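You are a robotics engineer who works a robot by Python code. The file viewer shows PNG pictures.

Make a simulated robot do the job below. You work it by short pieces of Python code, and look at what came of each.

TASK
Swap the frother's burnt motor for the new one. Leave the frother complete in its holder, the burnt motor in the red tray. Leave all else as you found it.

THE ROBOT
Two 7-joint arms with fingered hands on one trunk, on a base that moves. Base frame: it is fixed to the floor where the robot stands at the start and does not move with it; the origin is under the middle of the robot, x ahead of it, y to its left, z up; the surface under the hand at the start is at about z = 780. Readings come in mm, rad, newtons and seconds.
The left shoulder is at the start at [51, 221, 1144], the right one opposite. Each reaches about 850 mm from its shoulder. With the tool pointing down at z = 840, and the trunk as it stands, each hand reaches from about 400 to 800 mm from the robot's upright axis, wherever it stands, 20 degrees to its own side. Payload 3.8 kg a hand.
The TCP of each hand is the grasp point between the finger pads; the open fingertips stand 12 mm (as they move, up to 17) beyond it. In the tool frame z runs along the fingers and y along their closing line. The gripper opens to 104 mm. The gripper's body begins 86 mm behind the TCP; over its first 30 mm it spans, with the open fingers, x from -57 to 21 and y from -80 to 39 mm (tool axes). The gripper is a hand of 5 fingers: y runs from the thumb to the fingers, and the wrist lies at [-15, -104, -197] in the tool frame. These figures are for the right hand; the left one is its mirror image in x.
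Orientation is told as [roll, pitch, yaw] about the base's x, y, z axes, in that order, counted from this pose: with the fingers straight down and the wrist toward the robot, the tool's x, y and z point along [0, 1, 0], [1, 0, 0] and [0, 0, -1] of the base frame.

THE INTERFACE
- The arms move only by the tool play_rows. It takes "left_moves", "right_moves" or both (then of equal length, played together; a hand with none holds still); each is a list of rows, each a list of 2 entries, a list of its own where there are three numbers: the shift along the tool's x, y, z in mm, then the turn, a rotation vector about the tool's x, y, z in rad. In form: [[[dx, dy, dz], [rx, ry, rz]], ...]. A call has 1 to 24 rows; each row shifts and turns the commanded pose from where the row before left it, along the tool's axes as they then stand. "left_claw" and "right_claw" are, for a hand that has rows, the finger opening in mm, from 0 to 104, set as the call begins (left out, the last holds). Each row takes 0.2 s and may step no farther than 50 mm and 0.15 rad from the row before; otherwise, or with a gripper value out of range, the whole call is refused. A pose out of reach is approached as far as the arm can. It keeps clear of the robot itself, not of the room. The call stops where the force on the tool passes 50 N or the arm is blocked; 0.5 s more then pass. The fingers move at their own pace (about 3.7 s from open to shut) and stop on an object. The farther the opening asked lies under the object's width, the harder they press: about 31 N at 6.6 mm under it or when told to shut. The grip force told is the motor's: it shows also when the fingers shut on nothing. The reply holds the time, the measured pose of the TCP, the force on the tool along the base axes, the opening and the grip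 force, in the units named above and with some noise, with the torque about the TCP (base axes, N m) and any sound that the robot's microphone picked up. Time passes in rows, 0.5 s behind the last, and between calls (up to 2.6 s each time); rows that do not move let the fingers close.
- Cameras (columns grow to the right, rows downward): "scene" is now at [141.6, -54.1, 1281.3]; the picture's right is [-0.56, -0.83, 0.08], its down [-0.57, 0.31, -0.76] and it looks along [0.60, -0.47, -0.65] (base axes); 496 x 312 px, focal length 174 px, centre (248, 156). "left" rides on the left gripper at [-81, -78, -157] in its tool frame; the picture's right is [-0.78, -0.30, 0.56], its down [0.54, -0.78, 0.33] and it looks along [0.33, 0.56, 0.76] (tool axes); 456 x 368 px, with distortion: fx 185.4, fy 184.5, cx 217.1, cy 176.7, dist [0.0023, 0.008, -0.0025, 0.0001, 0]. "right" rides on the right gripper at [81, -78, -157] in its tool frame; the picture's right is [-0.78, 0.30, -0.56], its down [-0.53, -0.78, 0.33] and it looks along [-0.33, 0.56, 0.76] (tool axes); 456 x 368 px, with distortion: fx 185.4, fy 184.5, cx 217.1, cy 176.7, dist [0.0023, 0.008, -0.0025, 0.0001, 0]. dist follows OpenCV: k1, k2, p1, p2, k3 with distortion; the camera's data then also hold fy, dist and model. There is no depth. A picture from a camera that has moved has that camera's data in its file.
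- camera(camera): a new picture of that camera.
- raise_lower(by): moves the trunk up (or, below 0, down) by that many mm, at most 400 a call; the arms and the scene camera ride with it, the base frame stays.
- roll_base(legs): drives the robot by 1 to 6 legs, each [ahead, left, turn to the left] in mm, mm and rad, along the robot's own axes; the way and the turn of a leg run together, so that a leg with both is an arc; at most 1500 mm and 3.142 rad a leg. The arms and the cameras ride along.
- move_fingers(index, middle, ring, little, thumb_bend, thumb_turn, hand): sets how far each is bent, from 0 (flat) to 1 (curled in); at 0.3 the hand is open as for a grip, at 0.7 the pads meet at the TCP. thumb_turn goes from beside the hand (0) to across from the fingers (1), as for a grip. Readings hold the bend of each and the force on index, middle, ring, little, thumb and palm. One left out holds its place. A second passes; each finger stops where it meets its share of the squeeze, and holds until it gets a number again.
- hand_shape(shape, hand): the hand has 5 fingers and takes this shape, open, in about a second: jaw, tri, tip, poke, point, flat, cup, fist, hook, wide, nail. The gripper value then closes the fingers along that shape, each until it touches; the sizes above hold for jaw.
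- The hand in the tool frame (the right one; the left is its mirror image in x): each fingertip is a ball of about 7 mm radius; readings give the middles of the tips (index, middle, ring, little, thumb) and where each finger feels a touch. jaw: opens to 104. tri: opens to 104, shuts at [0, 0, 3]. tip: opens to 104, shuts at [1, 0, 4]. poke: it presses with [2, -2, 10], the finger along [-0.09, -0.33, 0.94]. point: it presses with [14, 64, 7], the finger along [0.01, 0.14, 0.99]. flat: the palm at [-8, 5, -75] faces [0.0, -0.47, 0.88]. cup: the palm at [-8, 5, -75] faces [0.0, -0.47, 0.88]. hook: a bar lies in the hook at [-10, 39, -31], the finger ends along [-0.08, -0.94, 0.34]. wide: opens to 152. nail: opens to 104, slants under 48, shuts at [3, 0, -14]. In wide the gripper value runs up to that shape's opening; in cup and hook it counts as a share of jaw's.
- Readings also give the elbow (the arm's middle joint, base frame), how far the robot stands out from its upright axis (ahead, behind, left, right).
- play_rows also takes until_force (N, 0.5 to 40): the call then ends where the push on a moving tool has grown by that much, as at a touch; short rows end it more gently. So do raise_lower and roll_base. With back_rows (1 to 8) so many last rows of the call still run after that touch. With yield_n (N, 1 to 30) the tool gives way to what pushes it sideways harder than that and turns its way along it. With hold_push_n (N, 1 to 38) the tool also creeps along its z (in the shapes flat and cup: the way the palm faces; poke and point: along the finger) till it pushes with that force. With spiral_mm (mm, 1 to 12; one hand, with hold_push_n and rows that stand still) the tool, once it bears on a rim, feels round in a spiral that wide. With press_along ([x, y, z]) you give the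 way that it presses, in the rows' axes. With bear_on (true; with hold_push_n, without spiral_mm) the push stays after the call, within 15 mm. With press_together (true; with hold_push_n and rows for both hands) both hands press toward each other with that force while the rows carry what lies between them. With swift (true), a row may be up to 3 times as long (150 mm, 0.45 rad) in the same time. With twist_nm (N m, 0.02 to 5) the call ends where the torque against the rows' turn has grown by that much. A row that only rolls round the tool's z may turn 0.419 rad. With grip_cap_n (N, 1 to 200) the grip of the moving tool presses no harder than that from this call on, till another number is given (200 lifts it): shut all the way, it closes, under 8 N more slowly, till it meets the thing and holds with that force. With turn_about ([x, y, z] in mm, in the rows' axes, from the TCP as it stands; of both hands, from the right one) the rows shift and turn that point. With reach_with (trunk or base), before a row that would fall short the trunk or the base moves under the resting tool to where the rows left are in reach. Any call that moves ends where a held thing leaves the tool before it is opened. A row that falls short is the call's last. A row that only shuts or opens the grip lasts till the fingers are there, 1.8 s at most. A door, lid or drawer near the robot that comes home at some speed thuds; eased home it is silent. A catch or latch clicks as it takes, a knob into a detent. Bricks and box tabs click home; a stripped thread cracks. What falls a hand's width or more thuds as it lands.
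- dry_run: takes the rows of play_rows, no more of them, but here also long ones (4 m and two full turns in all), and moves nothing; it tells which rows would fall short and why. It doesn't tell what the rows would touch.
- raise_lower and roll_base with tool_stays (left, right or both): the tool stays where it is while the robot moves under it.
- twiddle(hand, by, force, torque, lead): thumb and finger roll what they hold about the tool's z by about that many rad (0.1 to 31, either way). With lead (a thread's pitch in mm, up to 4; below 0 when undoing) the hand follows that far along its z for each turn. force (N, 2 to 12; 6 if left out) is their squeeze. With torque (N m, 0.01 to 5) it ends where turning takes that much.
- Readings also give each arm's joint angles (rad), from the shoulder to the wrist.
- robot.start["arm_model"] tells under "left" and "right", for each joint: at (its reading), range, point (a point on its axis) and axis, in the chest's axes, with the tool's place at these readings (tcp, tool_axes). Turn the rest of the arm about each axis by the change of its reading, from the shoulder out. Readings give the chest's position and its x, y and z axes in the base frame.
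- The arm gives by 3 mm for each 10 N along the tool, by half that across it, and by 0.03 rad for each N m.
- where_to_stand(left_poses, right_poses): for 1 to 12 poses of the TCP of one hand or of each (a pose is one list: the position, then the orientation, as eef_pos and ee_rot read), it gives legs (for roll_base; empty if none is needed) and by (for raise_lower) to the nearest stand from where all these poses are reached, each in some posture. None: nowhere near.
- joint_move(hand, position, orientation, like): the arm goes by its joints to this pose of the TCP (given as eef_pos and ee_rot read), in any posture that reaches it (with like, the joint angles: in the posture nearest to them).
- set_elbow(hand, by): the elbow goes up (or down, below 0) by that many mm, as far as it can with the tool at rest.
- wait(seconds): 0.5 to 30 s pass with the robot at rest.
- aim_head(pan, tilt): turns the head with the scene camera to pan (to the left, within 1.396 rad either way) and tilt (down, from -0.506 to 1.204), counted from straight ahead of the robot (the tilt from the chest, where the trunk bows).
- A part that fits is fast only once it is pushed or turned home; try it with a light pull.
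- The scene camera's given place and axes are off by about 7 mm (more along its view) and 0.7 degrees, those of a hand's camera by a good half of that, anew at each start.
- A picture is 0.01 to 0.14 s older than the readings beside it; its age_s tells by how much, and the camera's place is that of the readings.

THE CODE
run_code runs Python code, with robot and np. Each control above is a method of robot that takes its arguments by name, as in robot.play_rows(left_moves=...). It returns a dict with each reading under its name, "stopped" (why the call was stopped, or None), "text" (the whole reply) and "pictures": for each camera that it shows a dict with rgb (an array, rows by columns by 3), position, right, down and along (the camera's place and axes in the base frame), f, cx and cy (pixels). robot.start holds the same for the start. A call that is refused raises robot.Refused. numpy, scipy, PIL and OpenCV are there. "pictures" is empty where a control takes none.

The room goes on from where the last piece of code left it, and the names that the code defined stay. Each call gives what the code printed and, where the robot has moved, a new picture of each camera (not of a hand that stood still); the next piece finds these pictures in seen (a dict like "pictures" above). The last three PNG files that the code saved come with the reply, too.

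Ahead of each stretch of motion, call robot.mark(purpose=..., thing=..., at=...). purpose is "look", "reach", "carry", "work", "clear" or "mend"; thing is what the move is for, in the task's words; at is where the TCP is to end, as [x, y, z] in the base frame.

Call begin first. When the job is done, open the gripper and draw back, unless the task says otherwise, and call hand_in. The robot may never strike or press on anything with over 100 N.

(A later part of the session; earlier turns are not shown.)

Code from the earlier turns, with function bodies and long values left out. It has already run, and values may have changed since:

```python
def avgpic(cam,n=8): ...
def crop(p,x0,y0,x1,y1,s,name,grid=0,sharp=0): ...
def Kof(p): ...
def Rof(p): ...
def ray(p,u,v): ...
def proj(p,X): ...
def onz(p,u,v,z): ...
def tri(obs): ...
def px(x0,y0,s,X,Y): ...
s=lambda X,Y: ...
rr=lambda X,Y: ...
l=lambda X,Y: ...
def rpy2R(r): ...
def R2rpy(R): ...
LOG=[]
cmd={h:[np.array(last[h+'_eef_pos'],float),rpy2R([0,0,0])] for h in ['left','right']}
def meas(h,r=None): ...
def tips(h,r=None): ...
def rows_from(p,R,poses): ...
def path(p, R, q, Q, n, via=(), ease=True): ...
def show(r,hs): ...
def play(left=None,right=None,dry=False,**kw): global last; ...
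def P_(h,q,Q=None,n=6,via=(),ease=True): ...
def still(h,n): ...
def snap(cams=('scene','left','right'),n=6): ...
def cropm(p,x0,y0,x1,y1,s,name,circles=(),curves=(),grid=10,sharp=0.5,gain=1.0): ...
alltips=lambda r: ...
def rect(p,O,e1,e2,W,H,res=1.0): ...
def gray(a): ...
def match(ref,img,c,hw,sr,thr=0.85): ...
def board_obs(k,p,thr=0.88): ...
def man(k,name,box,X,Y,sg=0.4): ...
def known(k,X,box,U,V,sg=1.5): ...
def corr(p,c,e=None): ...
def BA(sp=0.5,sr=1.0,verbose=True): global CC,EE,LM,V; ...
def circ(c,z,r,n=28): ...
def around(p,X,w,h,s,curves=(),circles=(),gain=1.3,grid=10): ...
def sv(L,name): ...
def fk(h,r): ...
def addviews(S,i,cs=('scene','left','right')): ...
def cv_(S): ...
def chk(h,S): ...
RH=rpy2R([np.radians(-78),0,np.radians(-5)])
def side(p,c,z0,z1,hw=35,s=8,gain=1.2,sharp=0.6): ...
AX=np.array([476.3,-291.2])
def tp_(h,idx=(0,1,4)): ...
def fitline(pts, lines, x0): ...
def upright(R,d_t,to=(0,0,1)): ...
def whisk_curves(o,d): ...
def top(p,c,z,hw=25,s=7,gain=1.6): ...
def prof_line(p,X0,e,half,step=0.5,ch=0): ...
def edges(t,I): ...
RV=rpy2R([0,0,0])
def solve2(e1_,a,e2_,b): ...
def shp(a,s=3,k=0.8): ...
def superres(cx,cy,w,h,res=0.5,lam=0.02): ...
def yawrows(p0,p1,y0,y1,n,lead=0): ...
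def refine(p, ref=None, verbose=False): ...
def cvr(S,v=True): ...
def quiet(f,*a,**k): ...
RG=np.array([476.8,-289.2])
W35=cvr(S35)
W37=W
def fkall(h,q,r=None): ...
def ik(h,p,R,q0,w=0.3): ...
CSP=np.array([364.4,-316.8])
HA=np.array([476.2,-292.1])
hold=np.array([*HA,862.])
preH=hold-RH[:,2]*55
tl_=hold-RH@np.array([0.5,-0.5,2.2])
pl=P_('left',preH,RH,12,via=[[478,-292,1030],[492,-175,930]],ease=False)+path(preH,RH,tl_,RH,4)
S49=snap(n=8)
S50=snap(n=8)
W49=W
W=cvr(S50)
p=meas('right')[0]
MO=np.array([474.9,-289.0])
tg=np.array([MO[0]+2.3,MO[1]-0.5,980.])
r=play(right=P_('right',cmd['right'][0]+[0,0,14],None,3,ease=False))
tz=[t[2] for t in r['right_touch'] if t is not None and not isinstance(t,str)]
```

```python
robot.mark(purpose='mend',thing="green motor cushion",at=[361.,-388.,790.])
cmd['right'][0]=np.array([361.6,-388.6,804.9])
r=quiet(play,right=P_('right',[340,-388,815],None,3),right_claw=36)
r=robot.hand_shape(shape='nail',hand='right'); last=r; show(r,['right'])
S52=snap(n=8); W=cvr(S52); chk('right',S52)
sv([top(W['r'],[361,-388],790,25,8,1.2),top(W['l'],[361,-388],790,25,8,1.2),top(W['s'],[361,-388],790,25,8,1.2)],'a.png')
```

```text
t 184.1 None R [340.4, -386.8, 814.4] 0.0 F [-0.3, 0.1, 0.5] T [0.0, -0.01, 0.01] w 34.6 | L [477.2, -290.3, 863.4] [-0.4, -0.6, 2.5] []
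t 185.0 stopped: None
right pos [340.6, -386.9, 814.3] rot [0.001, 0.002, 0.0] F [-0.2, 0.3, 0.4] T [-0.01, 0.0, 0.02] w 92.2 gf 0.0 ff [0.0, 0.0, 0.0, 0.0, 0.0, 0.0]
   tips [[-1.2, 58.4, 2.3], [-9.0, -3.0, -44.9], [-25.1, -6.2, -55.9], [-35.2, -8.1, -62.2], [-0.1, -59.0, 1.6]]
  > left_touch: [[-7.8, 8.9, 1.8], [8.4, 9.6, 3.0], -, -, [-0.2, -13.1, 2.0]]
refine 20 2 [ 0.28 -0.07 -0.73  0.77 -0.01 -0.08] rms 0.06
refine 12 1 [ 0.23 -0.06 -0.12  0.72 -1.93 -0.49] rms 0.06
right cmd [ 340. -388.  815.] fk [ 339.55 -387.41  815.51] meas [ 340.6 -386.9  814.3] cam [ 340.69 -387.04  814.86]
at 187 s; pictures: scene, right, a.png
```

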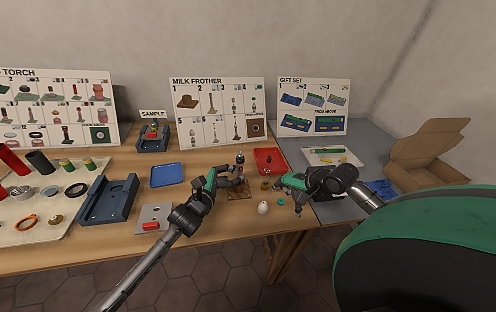

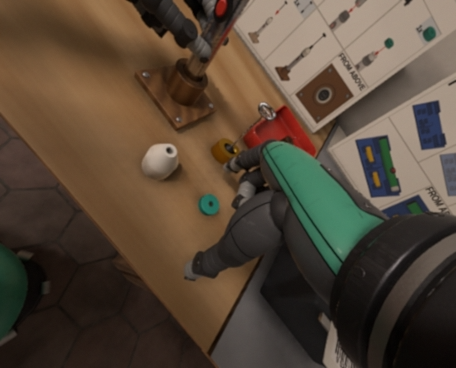

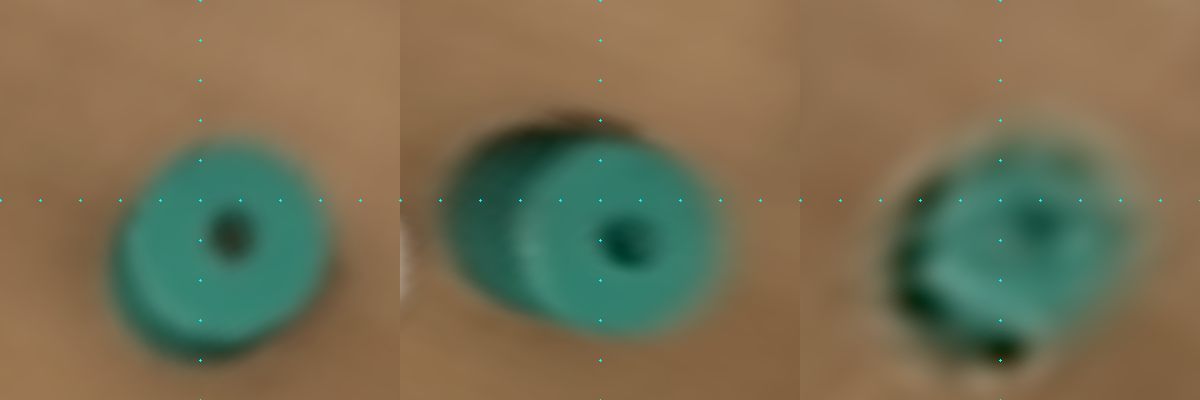

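```python
RSP=np.array([356.3,-391.5])
robot.mark(purpose='mend',thing="green motor cushion",at=[356.,-392.,785.])
r=play(right=still('right',2)+P_('right',[RSP[0],RSP[1]-2.0,799],None,9),right_claw=35)
S53=snap(n=8); W=cvr(S53); chk('right',S53); print(tips('right')[[0,4]],tips('right')[[0,4]].mean(0))
p=meas('right')[0]
sv([around(W['l'],p,70,70,10,[circ(RSP,790,12.2)],tp_('right',(0,4))),around(W['r'],p,70,70,10,[circ(RSP,790,12.2)],tp_('right',(0,4)))],'b.png')
```

```text
t 191.5 stopped: None
right pos [356.5, -393.2, 799.2] rot [0.001, 0.002, 0.0] F [-0.3, 0.6, 0.3] T [0.01, 0.0, 0.06] w 35.4 gf 0.1 ff [0.0, 0.1, 0.1, 0.0, 0.0, 0.0]
   tips [[1.3, 24.3, -14.6], [-9.7, -4.3, -46.8], [-25.0, -7.4, -54.6], [-35.2, -8.1, -62.2], [1.0, -26.1, -15.2]]
  > left_touch: [[-8.0, 8.9, 1.9], [9.1, 10.3, 3.2], -, -, [0.2, -13.2, 2.2]]
  > right joints allow a turn about the tool's z of: [2.094, -3.491]
refine 20 2 [ 0.14 -0.01 -0.66  0.81  0.2   0.07] rms 0.06
refine 10 1 [-0.07  0.57 -0.04 -0.08  0.14 -0.2 ] rms 0.05
right cmd [ 356.3 -393.5  799. ] fk [ 355.11 -393.16  799.34] meas [ 356.5 -393.2  799.2] cam [ 356.59 -392.14  798.76]
[[ 380.83 -391.91  813.75]
 [ 330.43 -392.22  814.45]] [ 355.63 -392.06  814.1 ]
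box (242, 285, 10)
box (180, 174, 10)
at 192 s; pictures: scene, right, b.png
```

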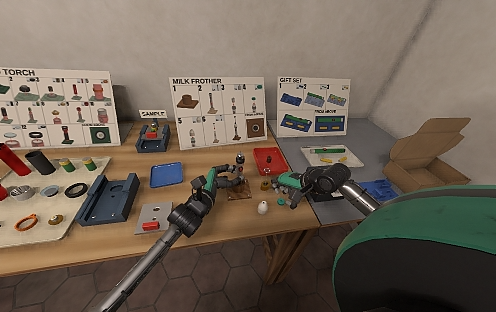

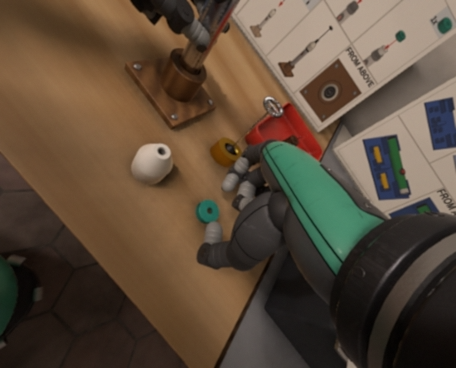

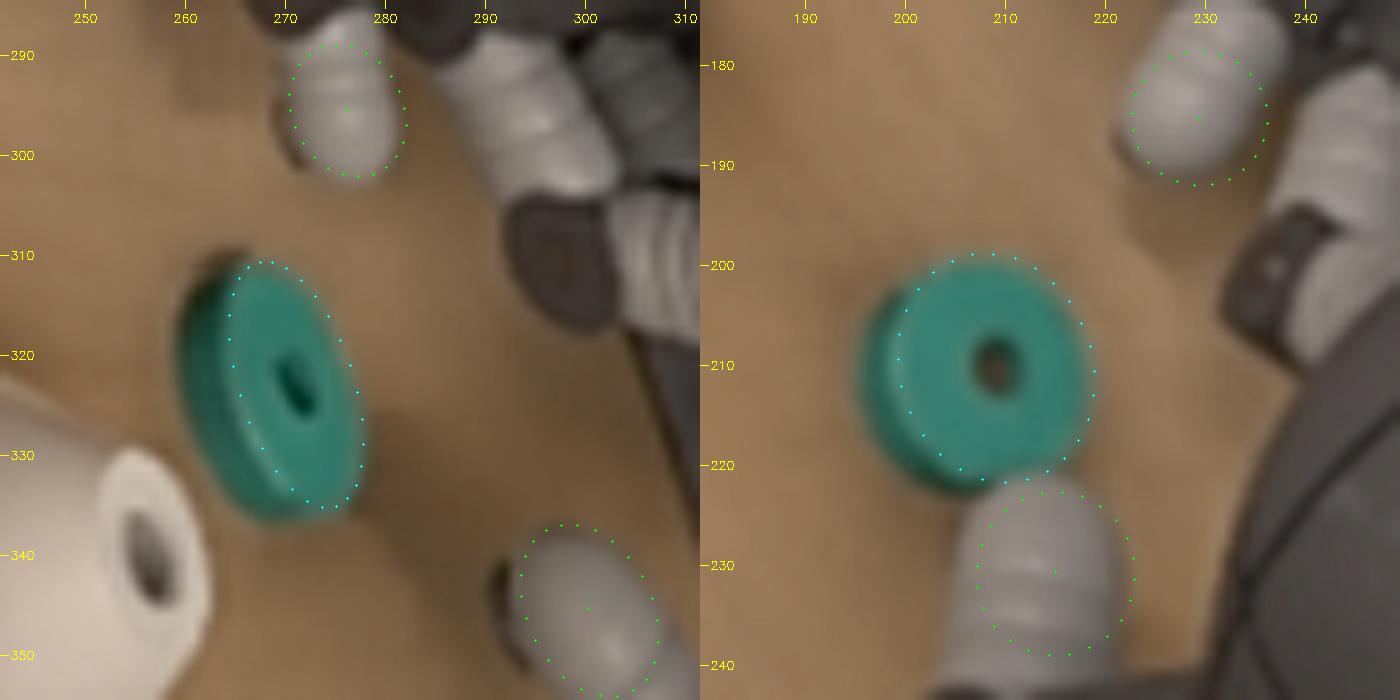

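```python
t1=cmd['right'][0]+[0.6,-0.2,-21]
r=quiet(play,right=P_('right',t1,None,3,ease=False)+path(t1,RV,t1-[0,0,8],RV,4,ease=False),until_force=2.5)
r=play(right=still('right',8),right_claw=0,grip_cap_n=6,hold_push_n=3)
S54=snap(n=8); W=cvr(S54); chk('right',S54); print(tips('right')[[0,4]],tips('right')[[0,4]].mean(0))
p=tips('right')[[0,4]].mean(0)
sv([around(W['l'],p,70,70,10,[circ(RSP,790,12.2)],tp_('right',(0,4))),around(W['r'],p,70,70,10,[circ(RSP,790,12.2)],tp_('right',(0,4)))],'b.png')
```

```text
t 193.8 stopped in row 7 (right hand): the force on the tool changed by as much as was asked; the commanded pose now lies on the row's line, as far along as the tool got R [357.4, -392.9, 772.4] 0.0 F [-0.3, -0.3, 2.2] T [0.04, -0.03, 0.0] w 35.4 | L [476.9, -290.3, 863.6] [0.0, -0.9, 1.7] []
t 196.7 stopped: None
right pos [357.4, -393.1, 772.4] rot [0.001, 0.0, 0.0] F [-1.5, 0.2, 2.9] T [0.0, -0.01, 0.01] w 20.3 gf 6.2 ff [7.3, 0.0, 0.1, 0.0, 6.9, 0.0]
   tips [[3.4, 17.2, -13.6], [-8.3, -1.6, -57.9], [-25.3, -5.0, -64.9], [-37.0, -4.3, -70.9], [2.7, -19.1, -13.9]]
  > left_mean force: [0.36, -0.46, 1.33]
  > left_touch: [[-8.6, 9.2, 1.5], [8.8, 10.5, 2.7], -, -, [1.0, -13.3, 2.3]]
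  > right_mean force: [-0.42, -0.45, 3.67]
  > right_touch: [[1.9, 12.8, -9.9], -, -, -, [0.9, -13.0, -11.0]]
  > right joints allow a turn about the tool's z of: [2.269, -3.491]
refine 20 2 [-1.39  0.44 -0.36 -0.14  1.05 -0.01] rms 0.06
refine 10 0 [-0.18  0.28 -0.55  0.81 -1.54  0.33] rms 0.18
right cmd [ 357.4 -393.1  772.4] fk [ 356.49 -392.95  774.68] meas [ 357.4 -393.1  772.4] cam [ 357.9  -392.14  773.72]
[[ 374.6  -389.71  786.  ]
 [ 338.3  -390.41  786.3 ]] [ 356.45 -390.06  786.15]
box (232, 288, 10)
box (184, 171, 10)
at 197 s; pictures: scene, right, b.png
```

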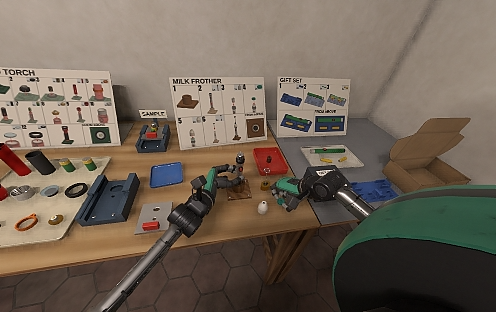

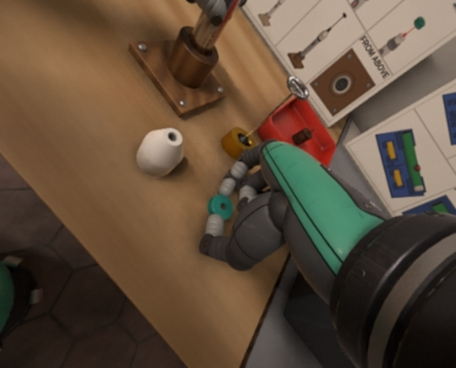

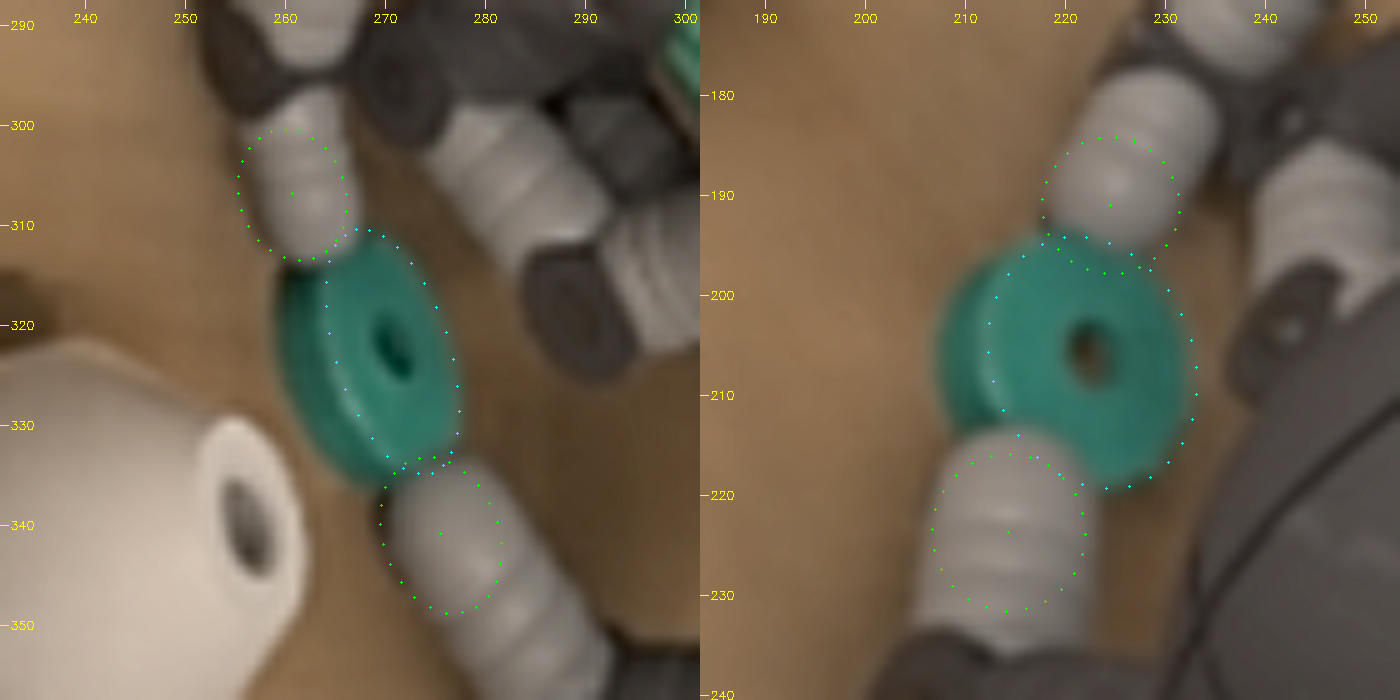

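```python
cmd['right'][0]=np.array([357.0,-393.5,771.5])
tg=np.array([MO[0]+0.5,MO[1]-2.7,961.])
robot.mark(purpose='carry',thing="green motor cushion",at=[float(x) for x in tg-[0,0,22]])
r=play(right=P_('right',cmd['right'][0]+[0,0,16],None,3,ease=False))
if not r['stopped'] and r['right_width']>16:
    r=play(right=P_('right',tg,RV,12,via=[[350,-393,1000],[tg[0]-10,tg[1]-10,1015]]))
S55=snap(n=8); W=cvr(S55); chk('right',S55)
p=tips('right')[[0,4]].mean(0); print(p)
sv([side(W['l'],MO,910,1000,40,8),side(W['r'],MO,910,1000,40,8),side(W['s'],MO,910,1000,30,8)],'a.png')
sv([around(W['r'],p,70,70,10,[circ(MO,953,10),circ(MO,940,12),circ(MO,932,13.7)])],'b.png')
```

```text
t 197.6 stopped: None
right pos [356.5, -393.2, 788.7] rot [0.001, 0.002, 0.0] F [-0.8, -0.5, 0.1] T [-0.05, 0.02, -0.01] w 19.7 gf 5.8 ff [5.6, 0.1, 0.1, 0.0, 5.5, 0.0]
   tips [[2.9, 17.2, -13.0], [-8.3, -1.6, -57.9], [-25.3, -5.0, -64.9], [-37.0, -4.3, -70.9], [2.7, -19.1, -13.9]]
  > left_touch: [[-8.2, 9.0, 2.3], [8.8, 10.3, 2.7], -, -, [1.0, -13.3, 1.6]]
  > right_touch: [[1.1, 11.8, -10.6], -, -, -, [0.5, -12.4, -9.9]]
  > right joints allow a turn about the tool's z of: [2.269, -3.491]
t 200.5 stopped: None
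right pos [476.8, -290.5, 960.3] rot [0.001, 0.002, -0.001] F [-0.2, 0.0, 0.4] T [0.0, 0.02, 0.02] w 19.8 gf 6.1 ff [5.6, 0.0, 0.1, 0.0, 5.7, 0.0]
   tips [[2.9, 17.2, -13.0], [-8.3, -1.6, -57.9], [-25.3, -5.0, -64.9], [-37.0, -4.3, -70.9], [2.7, -19.1, -13.9]]
  > left_touch: [[-8.3, 8.5, 2.2], [9.7, 10.4, 3.1], -, -, [0.8, -12.9, 2.4]]
  > right_touch: [[2.6, 11.9, -10.2], -, -, -, [1.2, -12.9, -10.6]]
  > right joints allow a turn about the tool's z of: [2.269, -3.491]
refine 20 2 [-1.57  0.32 -0.28 -0.11  1.39  0.26] rms 0.06
refine 18 0 [ 0.09 -0.36  0.43  0.36 -0.49 -2.  ] rms 0.04
right cmd [ 475.4 -291.7  961. ] fk [ 475.84 -291.11  961.9 ] meas [ 476.8 -290.5  960.3] cam [ 476.2  -291.02  961.16]
[ 475.88 -287.71  973.75]
side: right= [-0.91 -0.41] cam [ 412.1  -149.82  969.68]
side: right= [-0.71 -0.7 ] cam [ 398.56 -211.66 1118.98]
side: right= [-0.57 -0.82] cam [ 143.8   -59.68 1280.12]
box (183, 170, 10)
at 200 s; pictures: scene, right, a.png, b.png
```

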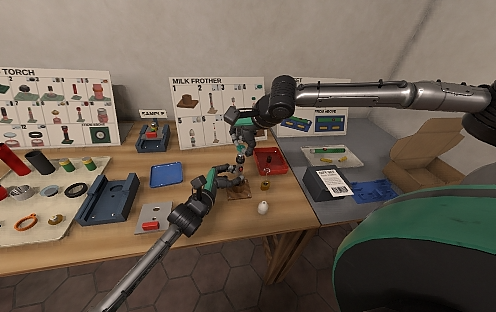

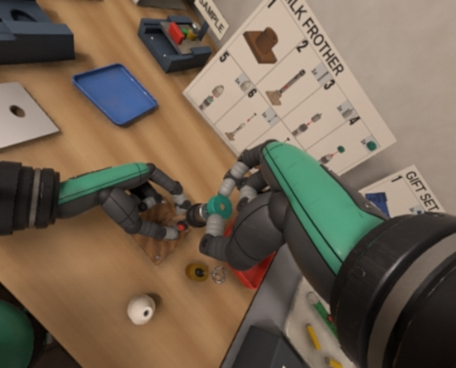

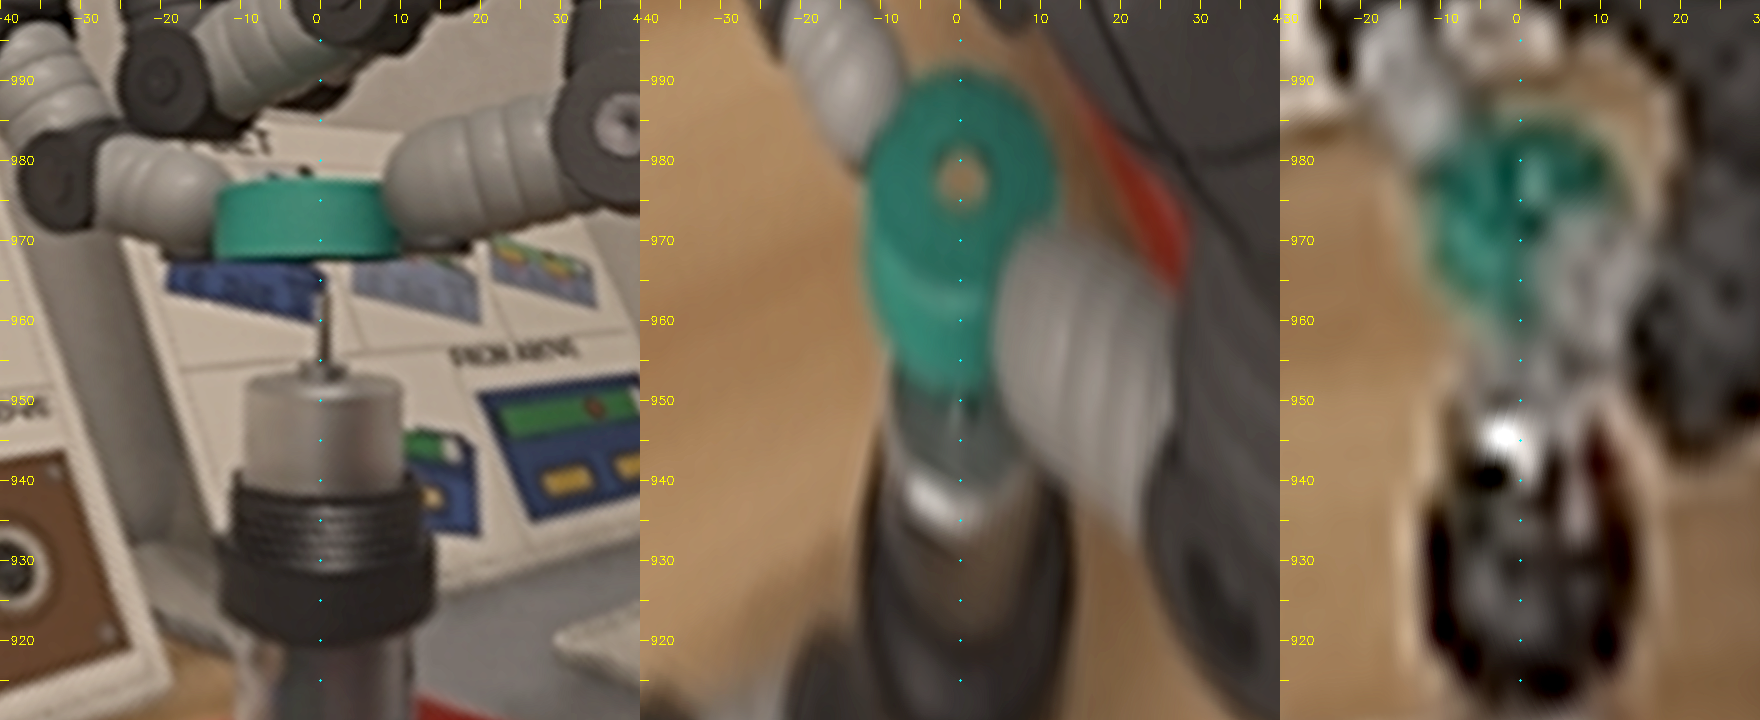

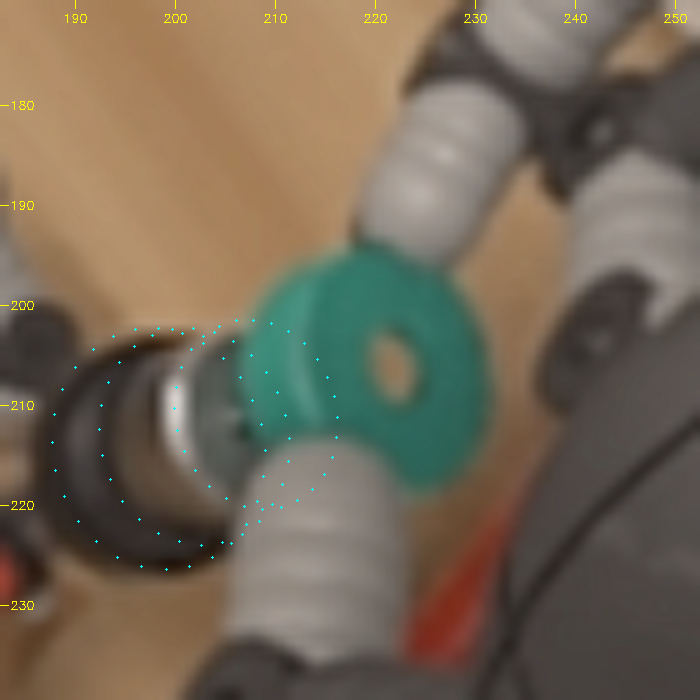

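```python
t1=cmd['right'][0]+[-1.9,0.5,-6]; t2=t1-[0,0,18.5]
robot.mark(purpose='carry',thing="green motor cushion",at=[float(x) for x in t2])
r=play(right=P_('right',t1,None,3,ease=False)+path(t1,RV,t2,RV,8,ease=False),until_force=2.0)
S56=snap(n=8); W55=W; W=cvr(S56); chk('right',S56)
sv([side(W35['l'],RG,910,1000,40,8),side(W['l'],MO,910,1000,40,8),side(W['r'],MO,910,1000,30,8)],'a.png')
```

```text
t 203.5 stopped: stopped in row 11 (right hand): the force on the tool changed by as much as was asked; the commanded pose now lies on the row's line, as far along as the tool got
right pos [474.7, -290.6, 937.7] rot [0.001, 0.002, 0.0] F [0.0, 0.1, 0.9] T [0.03, 0.04, -0.03] w 22.0 gf 3.8 ff [3.3, 0.0, 0.0, 0.0, 3.2, 0.0]
   tips [[3.2, 17.2, -15.0], [-9.1, -3.1, -54.0], [-25.3, -6.1, -62.2], [-37.2, -6.9, -67.7], [2.0, -19.6, -15.0]]
  > left_touch: [[-7.9, 8.4, 2.1], [9.8, 10.2, 3.2], -, -, [1.4, -13.1, 1.6]]
  > right_touch: [[1.0, 11.4, -10.1], -, -, -, [2.2, -12.9, -14.3]]
  > right joints allow a turn about the tool's z of: [2.269, -3.665]
  > stopped in row 11 (right hand): the force on the tool changed by as much as was asked; the commanded pose now lies on the row's line, as far along as the tool got
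refine 19 2 [-1.42  0.3  -0.29 -0.29  1.25  0.03] rms 0.06
refine 20 0 [ 0.69 -0.16 -0.21  0.77  1.66 -0.47] rms 0.06
right cmd [ 474.7 -290.6  937.7] fk [ 473.59 -290.31  939.88] meas [ 474.7 -290.6  937.7] cam [ 474.29 -289.74  937.56]
side: right= [-0.91 -0.42] cam [ 411.69 -150.3   964.97]
side: right= [-0.91 -0.41] cam [ 412.06 -150.11  969.99]
side: right= [-0.7  -0.71] cam [ 396.24 -210.83 1096.13]
at 204 s; pictures: scene, right, a.png
```

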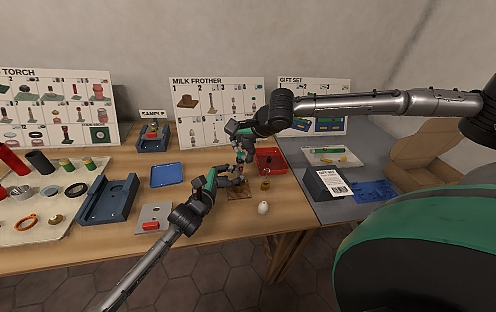

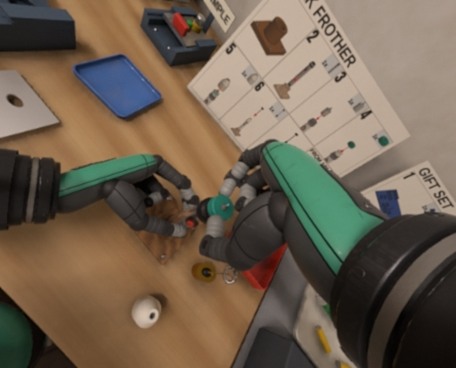

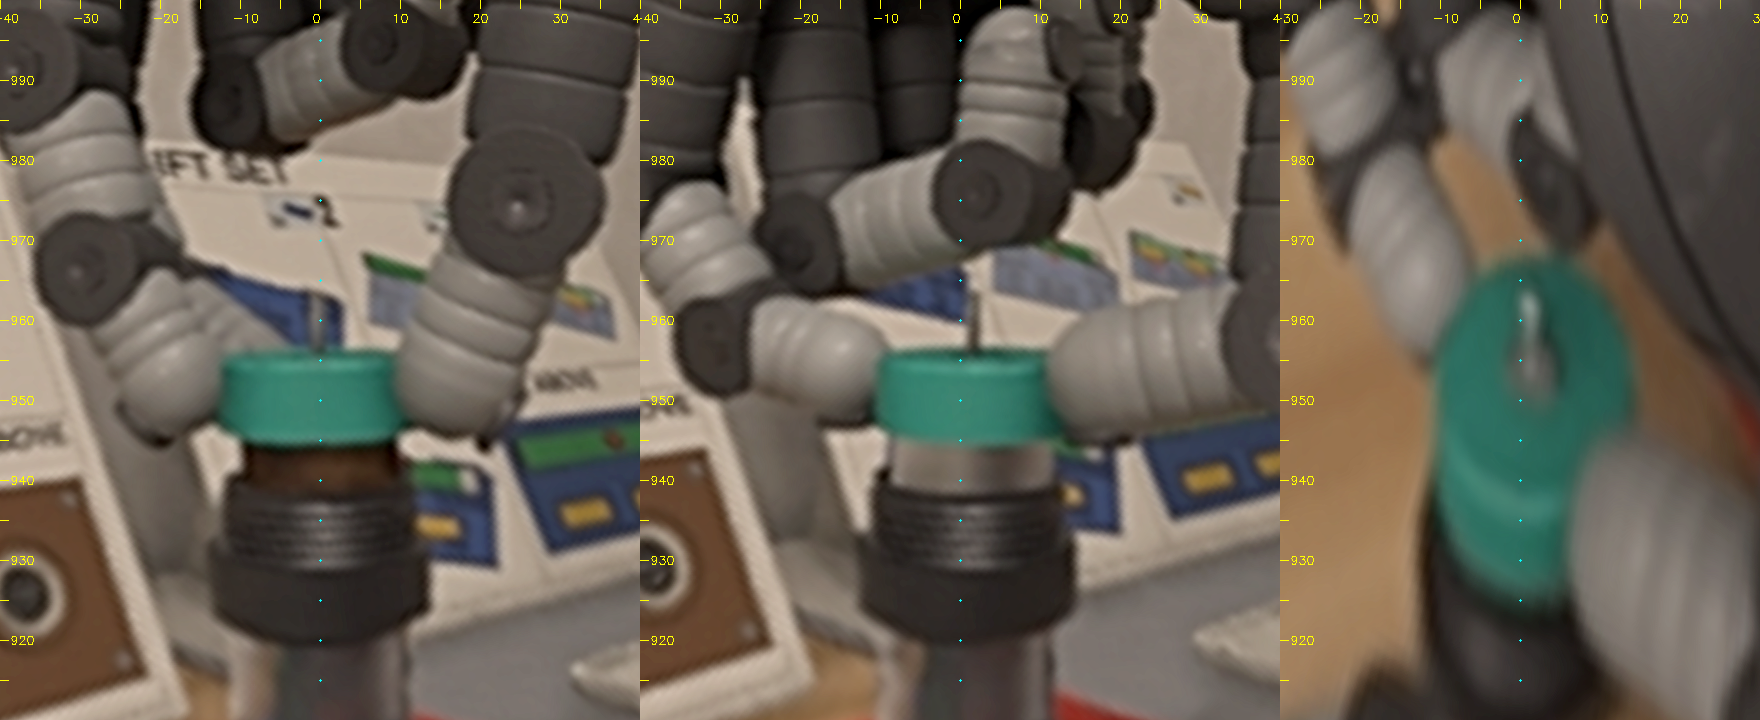

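```python
cmd['right'][0]=np.array([473.5,-291.2,938.2])
robot.mark(purpose='clear',thing="green motor cushion",at=[473.,-291.,975.])
r=quiet(play,right=still('right',1),right_claw=38)
tg=np.array([CSP[0]+0.8,CSP[1]-0.7,794.6])
robot.mark(purpose='reach',thing="frother's cap",at=[float(x) for x in tg])
r=quiet(play,right=P_('right',[tg[0],tg[1],890],RV,9,via=[[474,-291,1015],[tg[0]-15,tg[1],1030]]))
r=robot.hand_shape(shape='tri',hand='right'); last=r; show(r,['right'])
r=play(right=P_('right',tg,RV,10),right_claw=42)
S57=snap(n=8); W=cvr(S57); chk('right',S57)
cvc=[circ(CSP,802,16),circ(CSP,781,16),circ(CSP,823.3,7)]
sv([around(W['l'],[*CSP,800],80,80,9,cvc,tp_('right')),around(W['r'],[*CSP,800],80,80,9,cvc,tp_('right'))],'a.png')
sv([side(W['l'],AX,830,980,35,6),side(W['r'],AX,830,980,35,6)],'b.png')
print(tips('right')[[0,1,4]])
```

```text
t 205.0 None R [474.8, -290.6, 937.5] 0.0 F [-0.6, 0.3, -1.1] T [-0.01, 0.02, 0.0] w 37.6 | L [478.0, -291.3, 863.8] [0.5, -0.7, 1.1] []
t 206.7 None R [381.3, -311.1, 970.8] 0.0 F [0.5, -0.2, 0.4] T [-0.02, 0.01, 0.0] w 37.7 | L [478.1, -291.3, 863.7] [-0.3, -0.5, 1.2] []
t 207.6 stopped: None
right pos [381.2, -311.3, 970.8] rot [0.001, 0.002, 0.0] F [0.3, 0.2, 0.3] T [-0.01, 0.0, -0.02] w 93.3 gf 0.0 ff [0.1, 0.0, 0.0, 0.1, 0.0, 0.0]
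   tips [[7.8, 58.1, 2.4], [-9.3, 54.6, 3.7], [-24.9, -7.0, -55.4], [-37.1, -8.3, -61.3], [1.8, -58.2, 1.8]]
  > left_touch: [[-8.4, 8.2, 2.3], [8.7, 9.7, 3.1], -, -, [0.9, -13.0, 2.0]]
t 210.0 stopped: None
right pos [381.6, -311.8, 876.7] rot [0.001, 0.002, 0.0] F [-0.1, 0.1, 0.2] T [-0.04, -0.01, 0.0] w 41.8 gf 0.0 ff [0.1, 0.1, 0.0, 0.0, 0.1, 0.0]
   tips [[9.0, 28.2, 3.7], [-9.1, 27.4, 4.0], [-24.8, -6.7, -55.5], [-36.4, -7.9, -62.1], [-0.6, -28.7, 3.2]]
  > left_touch: [[-8.7, 8.5, 1.4], [8.8, 9.5, 2.7], -, -, [0.1, -13.1, 2.5]]
  > right joints allow a turn about the tool's z of: [0.175, -3.84]
refine 20 2 [-1.36  0.24 -0.27 -0.32  1.1  -0.02] rms 0.06
refine 20 0 [ 0.39  0.18 -0.57  1.95 -0.13  2.12] rms 0.75
right cmd [ 365.2 -317.5  794.6] fk [ 381.55 -310.53  876.05] meas [ 381.6 -311.8  876.7] cam [ 381.99 -311.24  875.76]
box (198, 288, 9)
box (141, 193, 9)
side: right= [-0.91 -0.41] cam [ 412.19 -150.16  970.06]
side: right= [-0.32 -0.95] cam [ 303.38 -232.16 1034.33]
[[ 409.79 -302.8   872.95]
 [ 408.99 -320.9   872.64]
 [ 352.89 -312.4   873.56]]
at 210 s; pictures: scene, right, a.png, b.png
```

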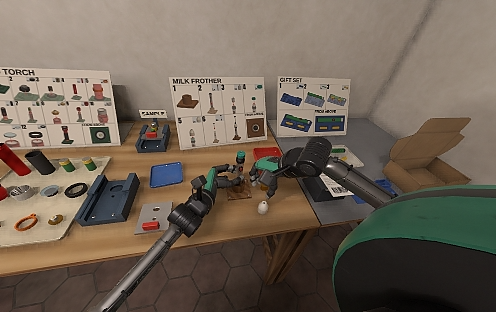

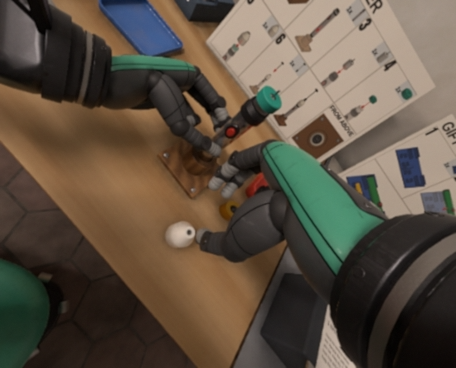

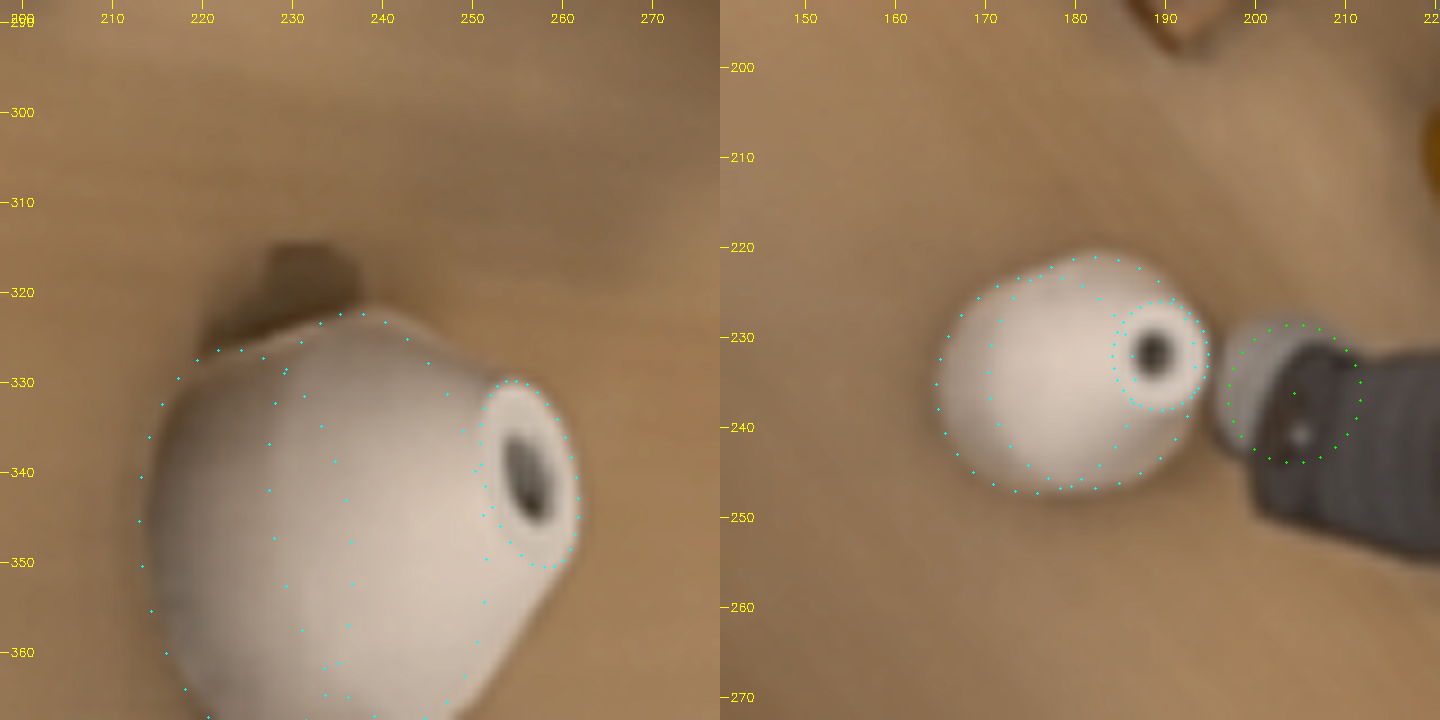

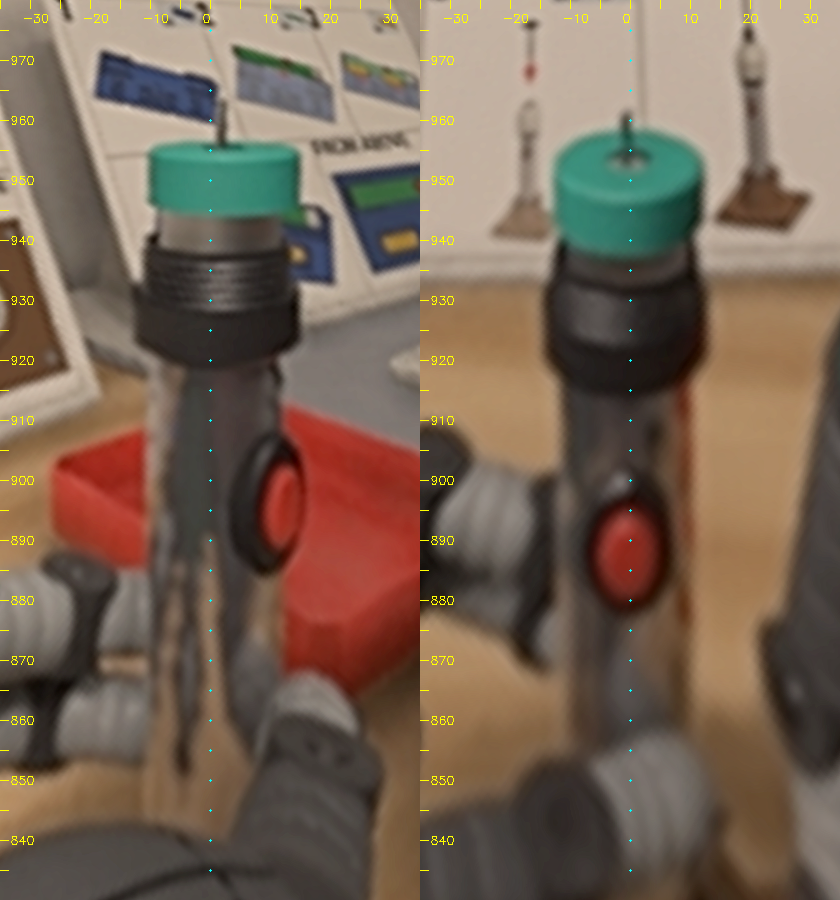

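```python
known_=set(robot.start.keys())
print([l for l in LOG[-2]['text'].split('\n') if l.split(':')[0] not in known_], LOG[-2]['right_joint angles'], last['right_joint angles'],last['right_elbow'])
cmd['right'][0]=np.array([381.0,-312.2,876.5])
_play=play
def play(left=None,right=None,dry=False,**kw):
    r=_play(left,right,dry,**kw)
    if not dry:
        for h,ps in (('left',left),('right',right)):
            if ps is not None and np.linalg.norm(meas(h)[0]-cmd[h][0])>12:
                print(r['text']); cmd[h]=list(meas(h)); raise RuntimeError('fell short '+h+str(r['text'][-400:]))
    return r
ps=P_('right',tg,RV,6,via=[[tg[0],tg[1],860]])
_=play(right=ps,dry=True)
HB=np.array([474.6,-290.0])
for yw in [0,0.5,0.9]:
    _=play(right=ps+path(tg,RV,np.array([*HB,982.]),rpy2R([0,0,yw]),13,via=[[tg[0]+5,tg[1]-10,990],[HB[0]-15,HB[1]-10,1025]]),dry=True)
```

```text
['left_touch: [[-7.8, 8.7, 1.9], [9.5, 9.6, 2.7], -, -, [1.8, -13.4, 2.2]]', 'right hand out of reach, approached as far as the arm can: row 6 (row 6: joint 4 at its end (1 is at the shoulder); short by 22.0 mm and 0.0 rad)', "right joints allow a turn about the tool's z of: [0.0, -3.84]"] [-0.195, 1.065, 0.6, 2.513, 1.056, -1.543, 0.579] [-0.384, 0.922, 0.438, 2.482, 0.766, -1.323, 0.51] [-9.6, -460.7, 986.9]
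every row is in reach
right fingertips at the last pose, as now bent (base frame): [[393.0, -308.0, 791.0], [393.0, -326.0, 791.0], [358.0, -342.0, 850.0], [357.0, -353.0, 857.0], [336.0, -317.0, 792.0]]
every row is in reach
right fingertips at the last pose, as now bent (base frame): [[503.0, -281.0, 977.0], [503.0, -299.0, 977.0], [469.0, -315.0, 1036.0], [468.0, -326.0, 1043.0], [446.0, -290.0, 979.0]]
every row is in reach
right fingertips at the last pose, as now bent (base frame): [[495.0, -268.0, 977.0], [504.0, -284.0, 977.0], [481.0, -315.0, 1036.0], [486.0, -325.0, 1043.0], [450.0, -304.0, 979.0]]
every row is in reach
right fingertips at the last pose, as now bent (base frame): [[485.0, -262.0, 977.0], [500.0, -274.0, 977.0], [491.0, -311.0, 1036.0], [499.0, -319.0, 1043.0], [457.0, -313.0, 979.0]]
at 210 s; pictures: scene
```

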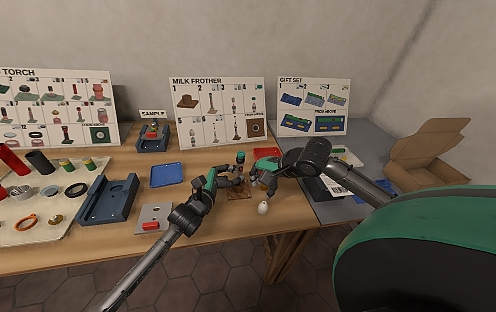

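```python
robot.mark(purpose='reach',thing="frother's cap",at=[float(x) for x in tg])
r=quiet(play,right=ps)
err=meas('right')[0]-(tg+[0.5,0.6,0]); print(err)
t0=tg-np.where(np.abs(err)>1,err,0)
r=play(right=[(t0,RV)]*7,right_claw=0,grip_cap_n=12)
RC=rpy2R([0,0,0.55]); t1=np.array([*HB,983.])+RC[:,1]*1.5-[0.6,0.5,0]
if 19<r['right_width']<29:
    robot.mark(purpose='carry',thing="frother's cap",at=[float(t1[0]),float(t1[1]),951.])
    r=play(right=P_('right',t1,RC,13,via=[[t0[0]+5,t0[1]-10,990],[HB[0]-15,HB[1]-10,1025]]))
S58=snap(n=8); W57=W; W=cvr(S58); chk('right',S58)
sv([side(W['l'],HB,910,1020,35,7),side(W['r'],HB,910,1020,35,7),side(W['s'],HB,910,1020,35,7)],'a.png')
```

```text
t 211.7 None R [366.3, -316.7, 795.1] 0.0 F [-0.1, 0.2, 0.7] T [-0.02, -0.01, 0.03] w 42.3 | L [477.9, -291.3, 863.7] [0.0, 0.0, 2.1] []
[0.6 0.2 0.5]
t 214.2 stopped: None
right pos [365.9, -316.5, 795.1] rot [0.001, 0.002, 0.0] F [0.7, 0.2, 0.3] T [-0.02, 0.01, 0.0] w 26.4 gf 9.0 ff [4.1, 4.8, 0.0, 0.0, 8.2, 0.0]
   tips [[9.2, 18.9, 2.9], [-9.1, 18.6, 3.8], [-24.9, -5.0, -65.0], [-36.6, -6.8, -69.8], [-0.4, -21.4, 2.8]]
  > left_mean force: [0.34, -0.36, 1.65]
  > left_touch: [[-8.0, 9.1, 1.3], [8.5, 10.5, 2.3], -, -, [1.1, -12.5, 2.8]]
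  > right_mean force: [-0.01, -0.1, -0.03]
  > right_touch: [[7.7, 14.0, 3.5], [-6.4, 15.2, 4.3], -, -, [0.2, -15.2, 3.7]]
  > right joints allow a turn about the tool's z of: [1.745, -1.396]
t 217.3 stopped: None
right pos [475.3, -289.0, 983.9] rot [0.0, 0.006, 0.553] F [-0.1, 0.0, -0.7] T [0.0, 0.0, 0.0] w 24.5 gf 12.0 ff [4.4, 5.9, 0.1, 0.0, 10.0, 0.0]
   tips [[9.2, 17.6, 3.8], [-9.1, 18.6, 3.8], [-24.7, -4.2, -65.5], [-37.7, -4.9, -70.4], [-0.4, -21.4, 2.8]]
  > left_touch: [[-7.9, 9.6, 1.3], [8.7, 10.1, 3.1], -, -, [1.7, -13.1, 1.6]]
  > right_touch: [[7.0, 13.9, 3.5], [-7.4, 13.8, 4.3], -, -, [-0.7, -14.4, 3.0]]
  > right joints allow a turn about the tool's z of: [2.967, -2.967]
refine 20 2 [-1.45  0.09 -0.28 -0.55  1.28 -0.05] rms 0.06
refine 9 0 [ 0.09 -0.1   0.09  0.04 -0.08 -1.01] rms 0.05
right cmd [ 475.28 -289.72  983.  ] fk [ 475.62 -289.08  984.51] meas [ 475.3 -289.   983.9] cam [ 475.22 -289.05  983.83]
side: right= [-0.91 -0.41] cam [ 412.33 -150.06  970.19]
side: right= [-0.25 -0.97] cam [ 367.58 -262.18 1142.05]
side: right= [-0.57 -0.82] cam [ 144.2   -59.58 1279.42]
at 217 s; pictures: scene, right, a.png
```

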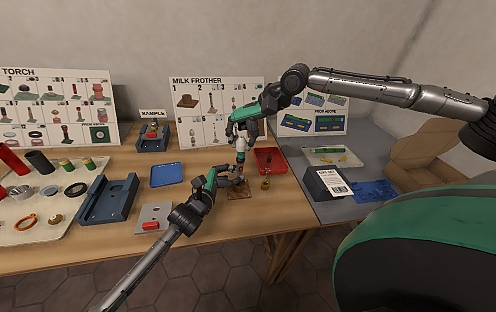

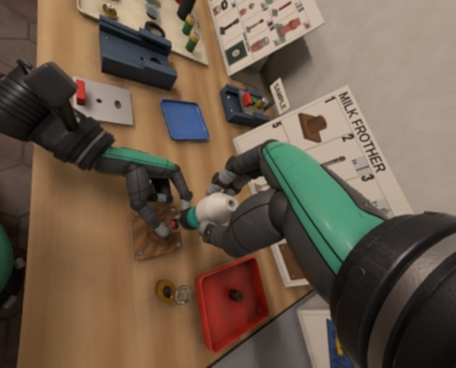

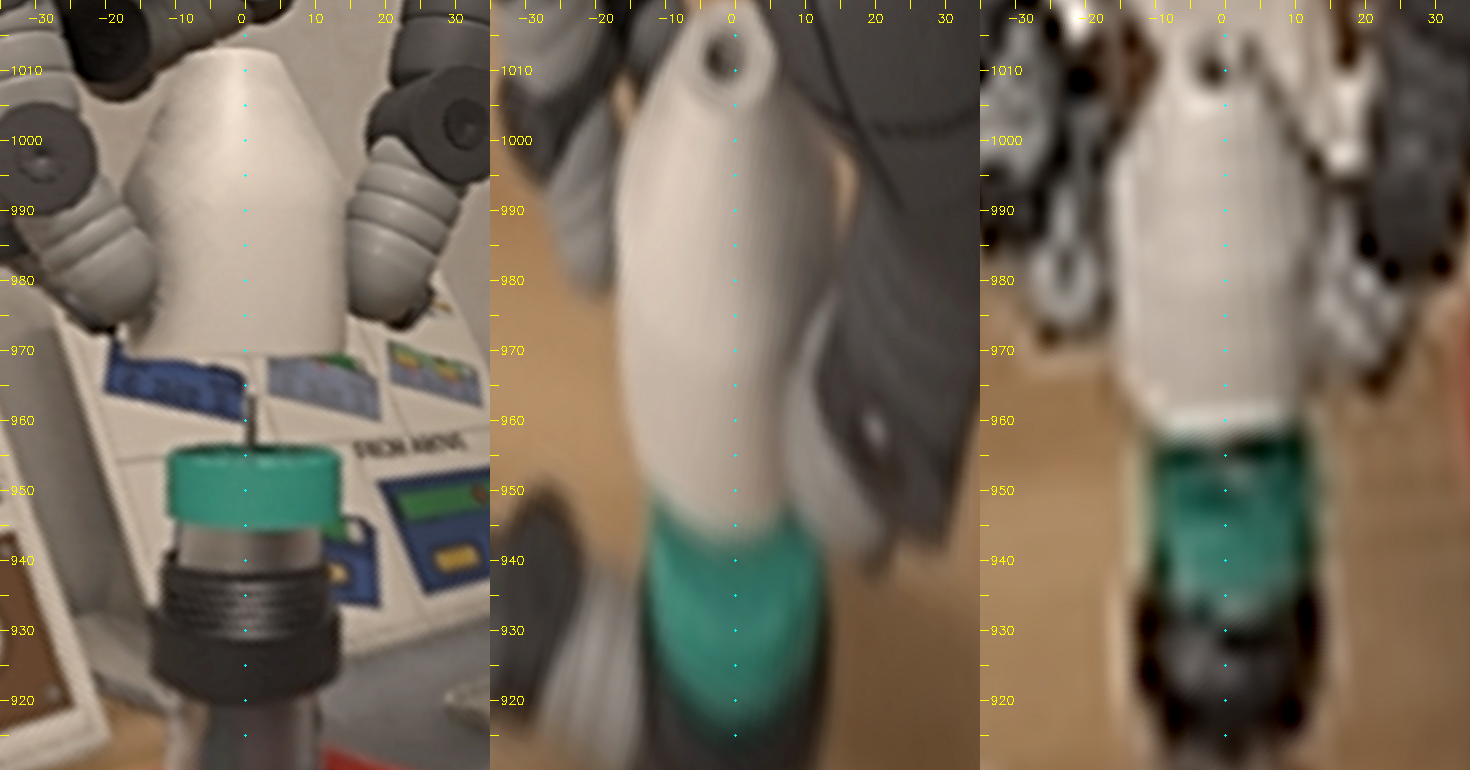

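```python
p0=cmd['right'][0].copy()
t1=p0+[-2.1,-0.8,-8]; t2=p0+[-1.6,-0.8,-37]
r=play(right=P_('right',t1,None,3,ease=False)+path(t1,RC,t2,RC,10,ease=False),until_force=2.5)
S59=snap(n=8); W58=W; W=cvr(S59); chk('right',S59)
sv([side(W['l'],HB,910,1020,35,7),side(W['r'],HB,910,1020,35,7),side(W['s'],HB,910,1020,35,7)],'a.png')
```

```text
t 220.4 stopped: stopped in row 13 (right hand): the force on the tool changed by as much as was asked; the commanded pose now lies on the row's line, as far along as the tool got
right pos [474.1, -290.6, 950.4] rot [0.0, 0.004, 0.553] F [0.1, 0.6, 2.0] T [0.0, -0.02, 0.0] w 24.3 gf 12.4 ff [5.0, 5.8, 0.1, 0.1, 10.7, 0.0]
   tips [[9.2, 17.6, 3.8], [-9.1, 18.6, 3.8], [-24.7, -4.2, -65.5], [-37.7, -4.9, -70.4], [-0.4, -21.4, 2.8]]
  > left_touch: [[-7.7, 8.6, 1.9], [9.3, 10.0, 3.3], -, -, [1.7, -12.4, 1.6]]
  > right_touch: [[6.4, 12.6, 3.9], [-7.3, 13.4, 4.0], -, -, [-0.5, -15.5, 3.5]]
  > right joints allow a turn about the tool's z of: [2.793, -2.967]
  > stopped in row 13 (right hand): the force on the tool changed by as much as was asked; the commanded pose now lies on the row's line, as far along as the tool got
refine 19 2 [-1.42  0.11 -0.31 -0.57  1.34  0.  ] rms 0.06
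refine 7 0 [ 0.05 -0.08 -0.23  0.63  0.38  0.03] rms 0.05
right cmd [ 474.1 -290.6  950.4] fk [ 474.52 -289.88  952.04] meas [ 474.1 -290.6  950.4] cam [ 474.38 -289.89  950.49]
side: right= [-0.91 -0.41] cam [ 412.39 -150.17  970.11]
side: right= [-0.24 -0.97] cam [ 366.24 -263.18 1108.77]
side: right= [-0.57 -0.82] cam [ 144.3   -59.58 1279.42]
at 220 s; pictures: scene, right, a.png
```

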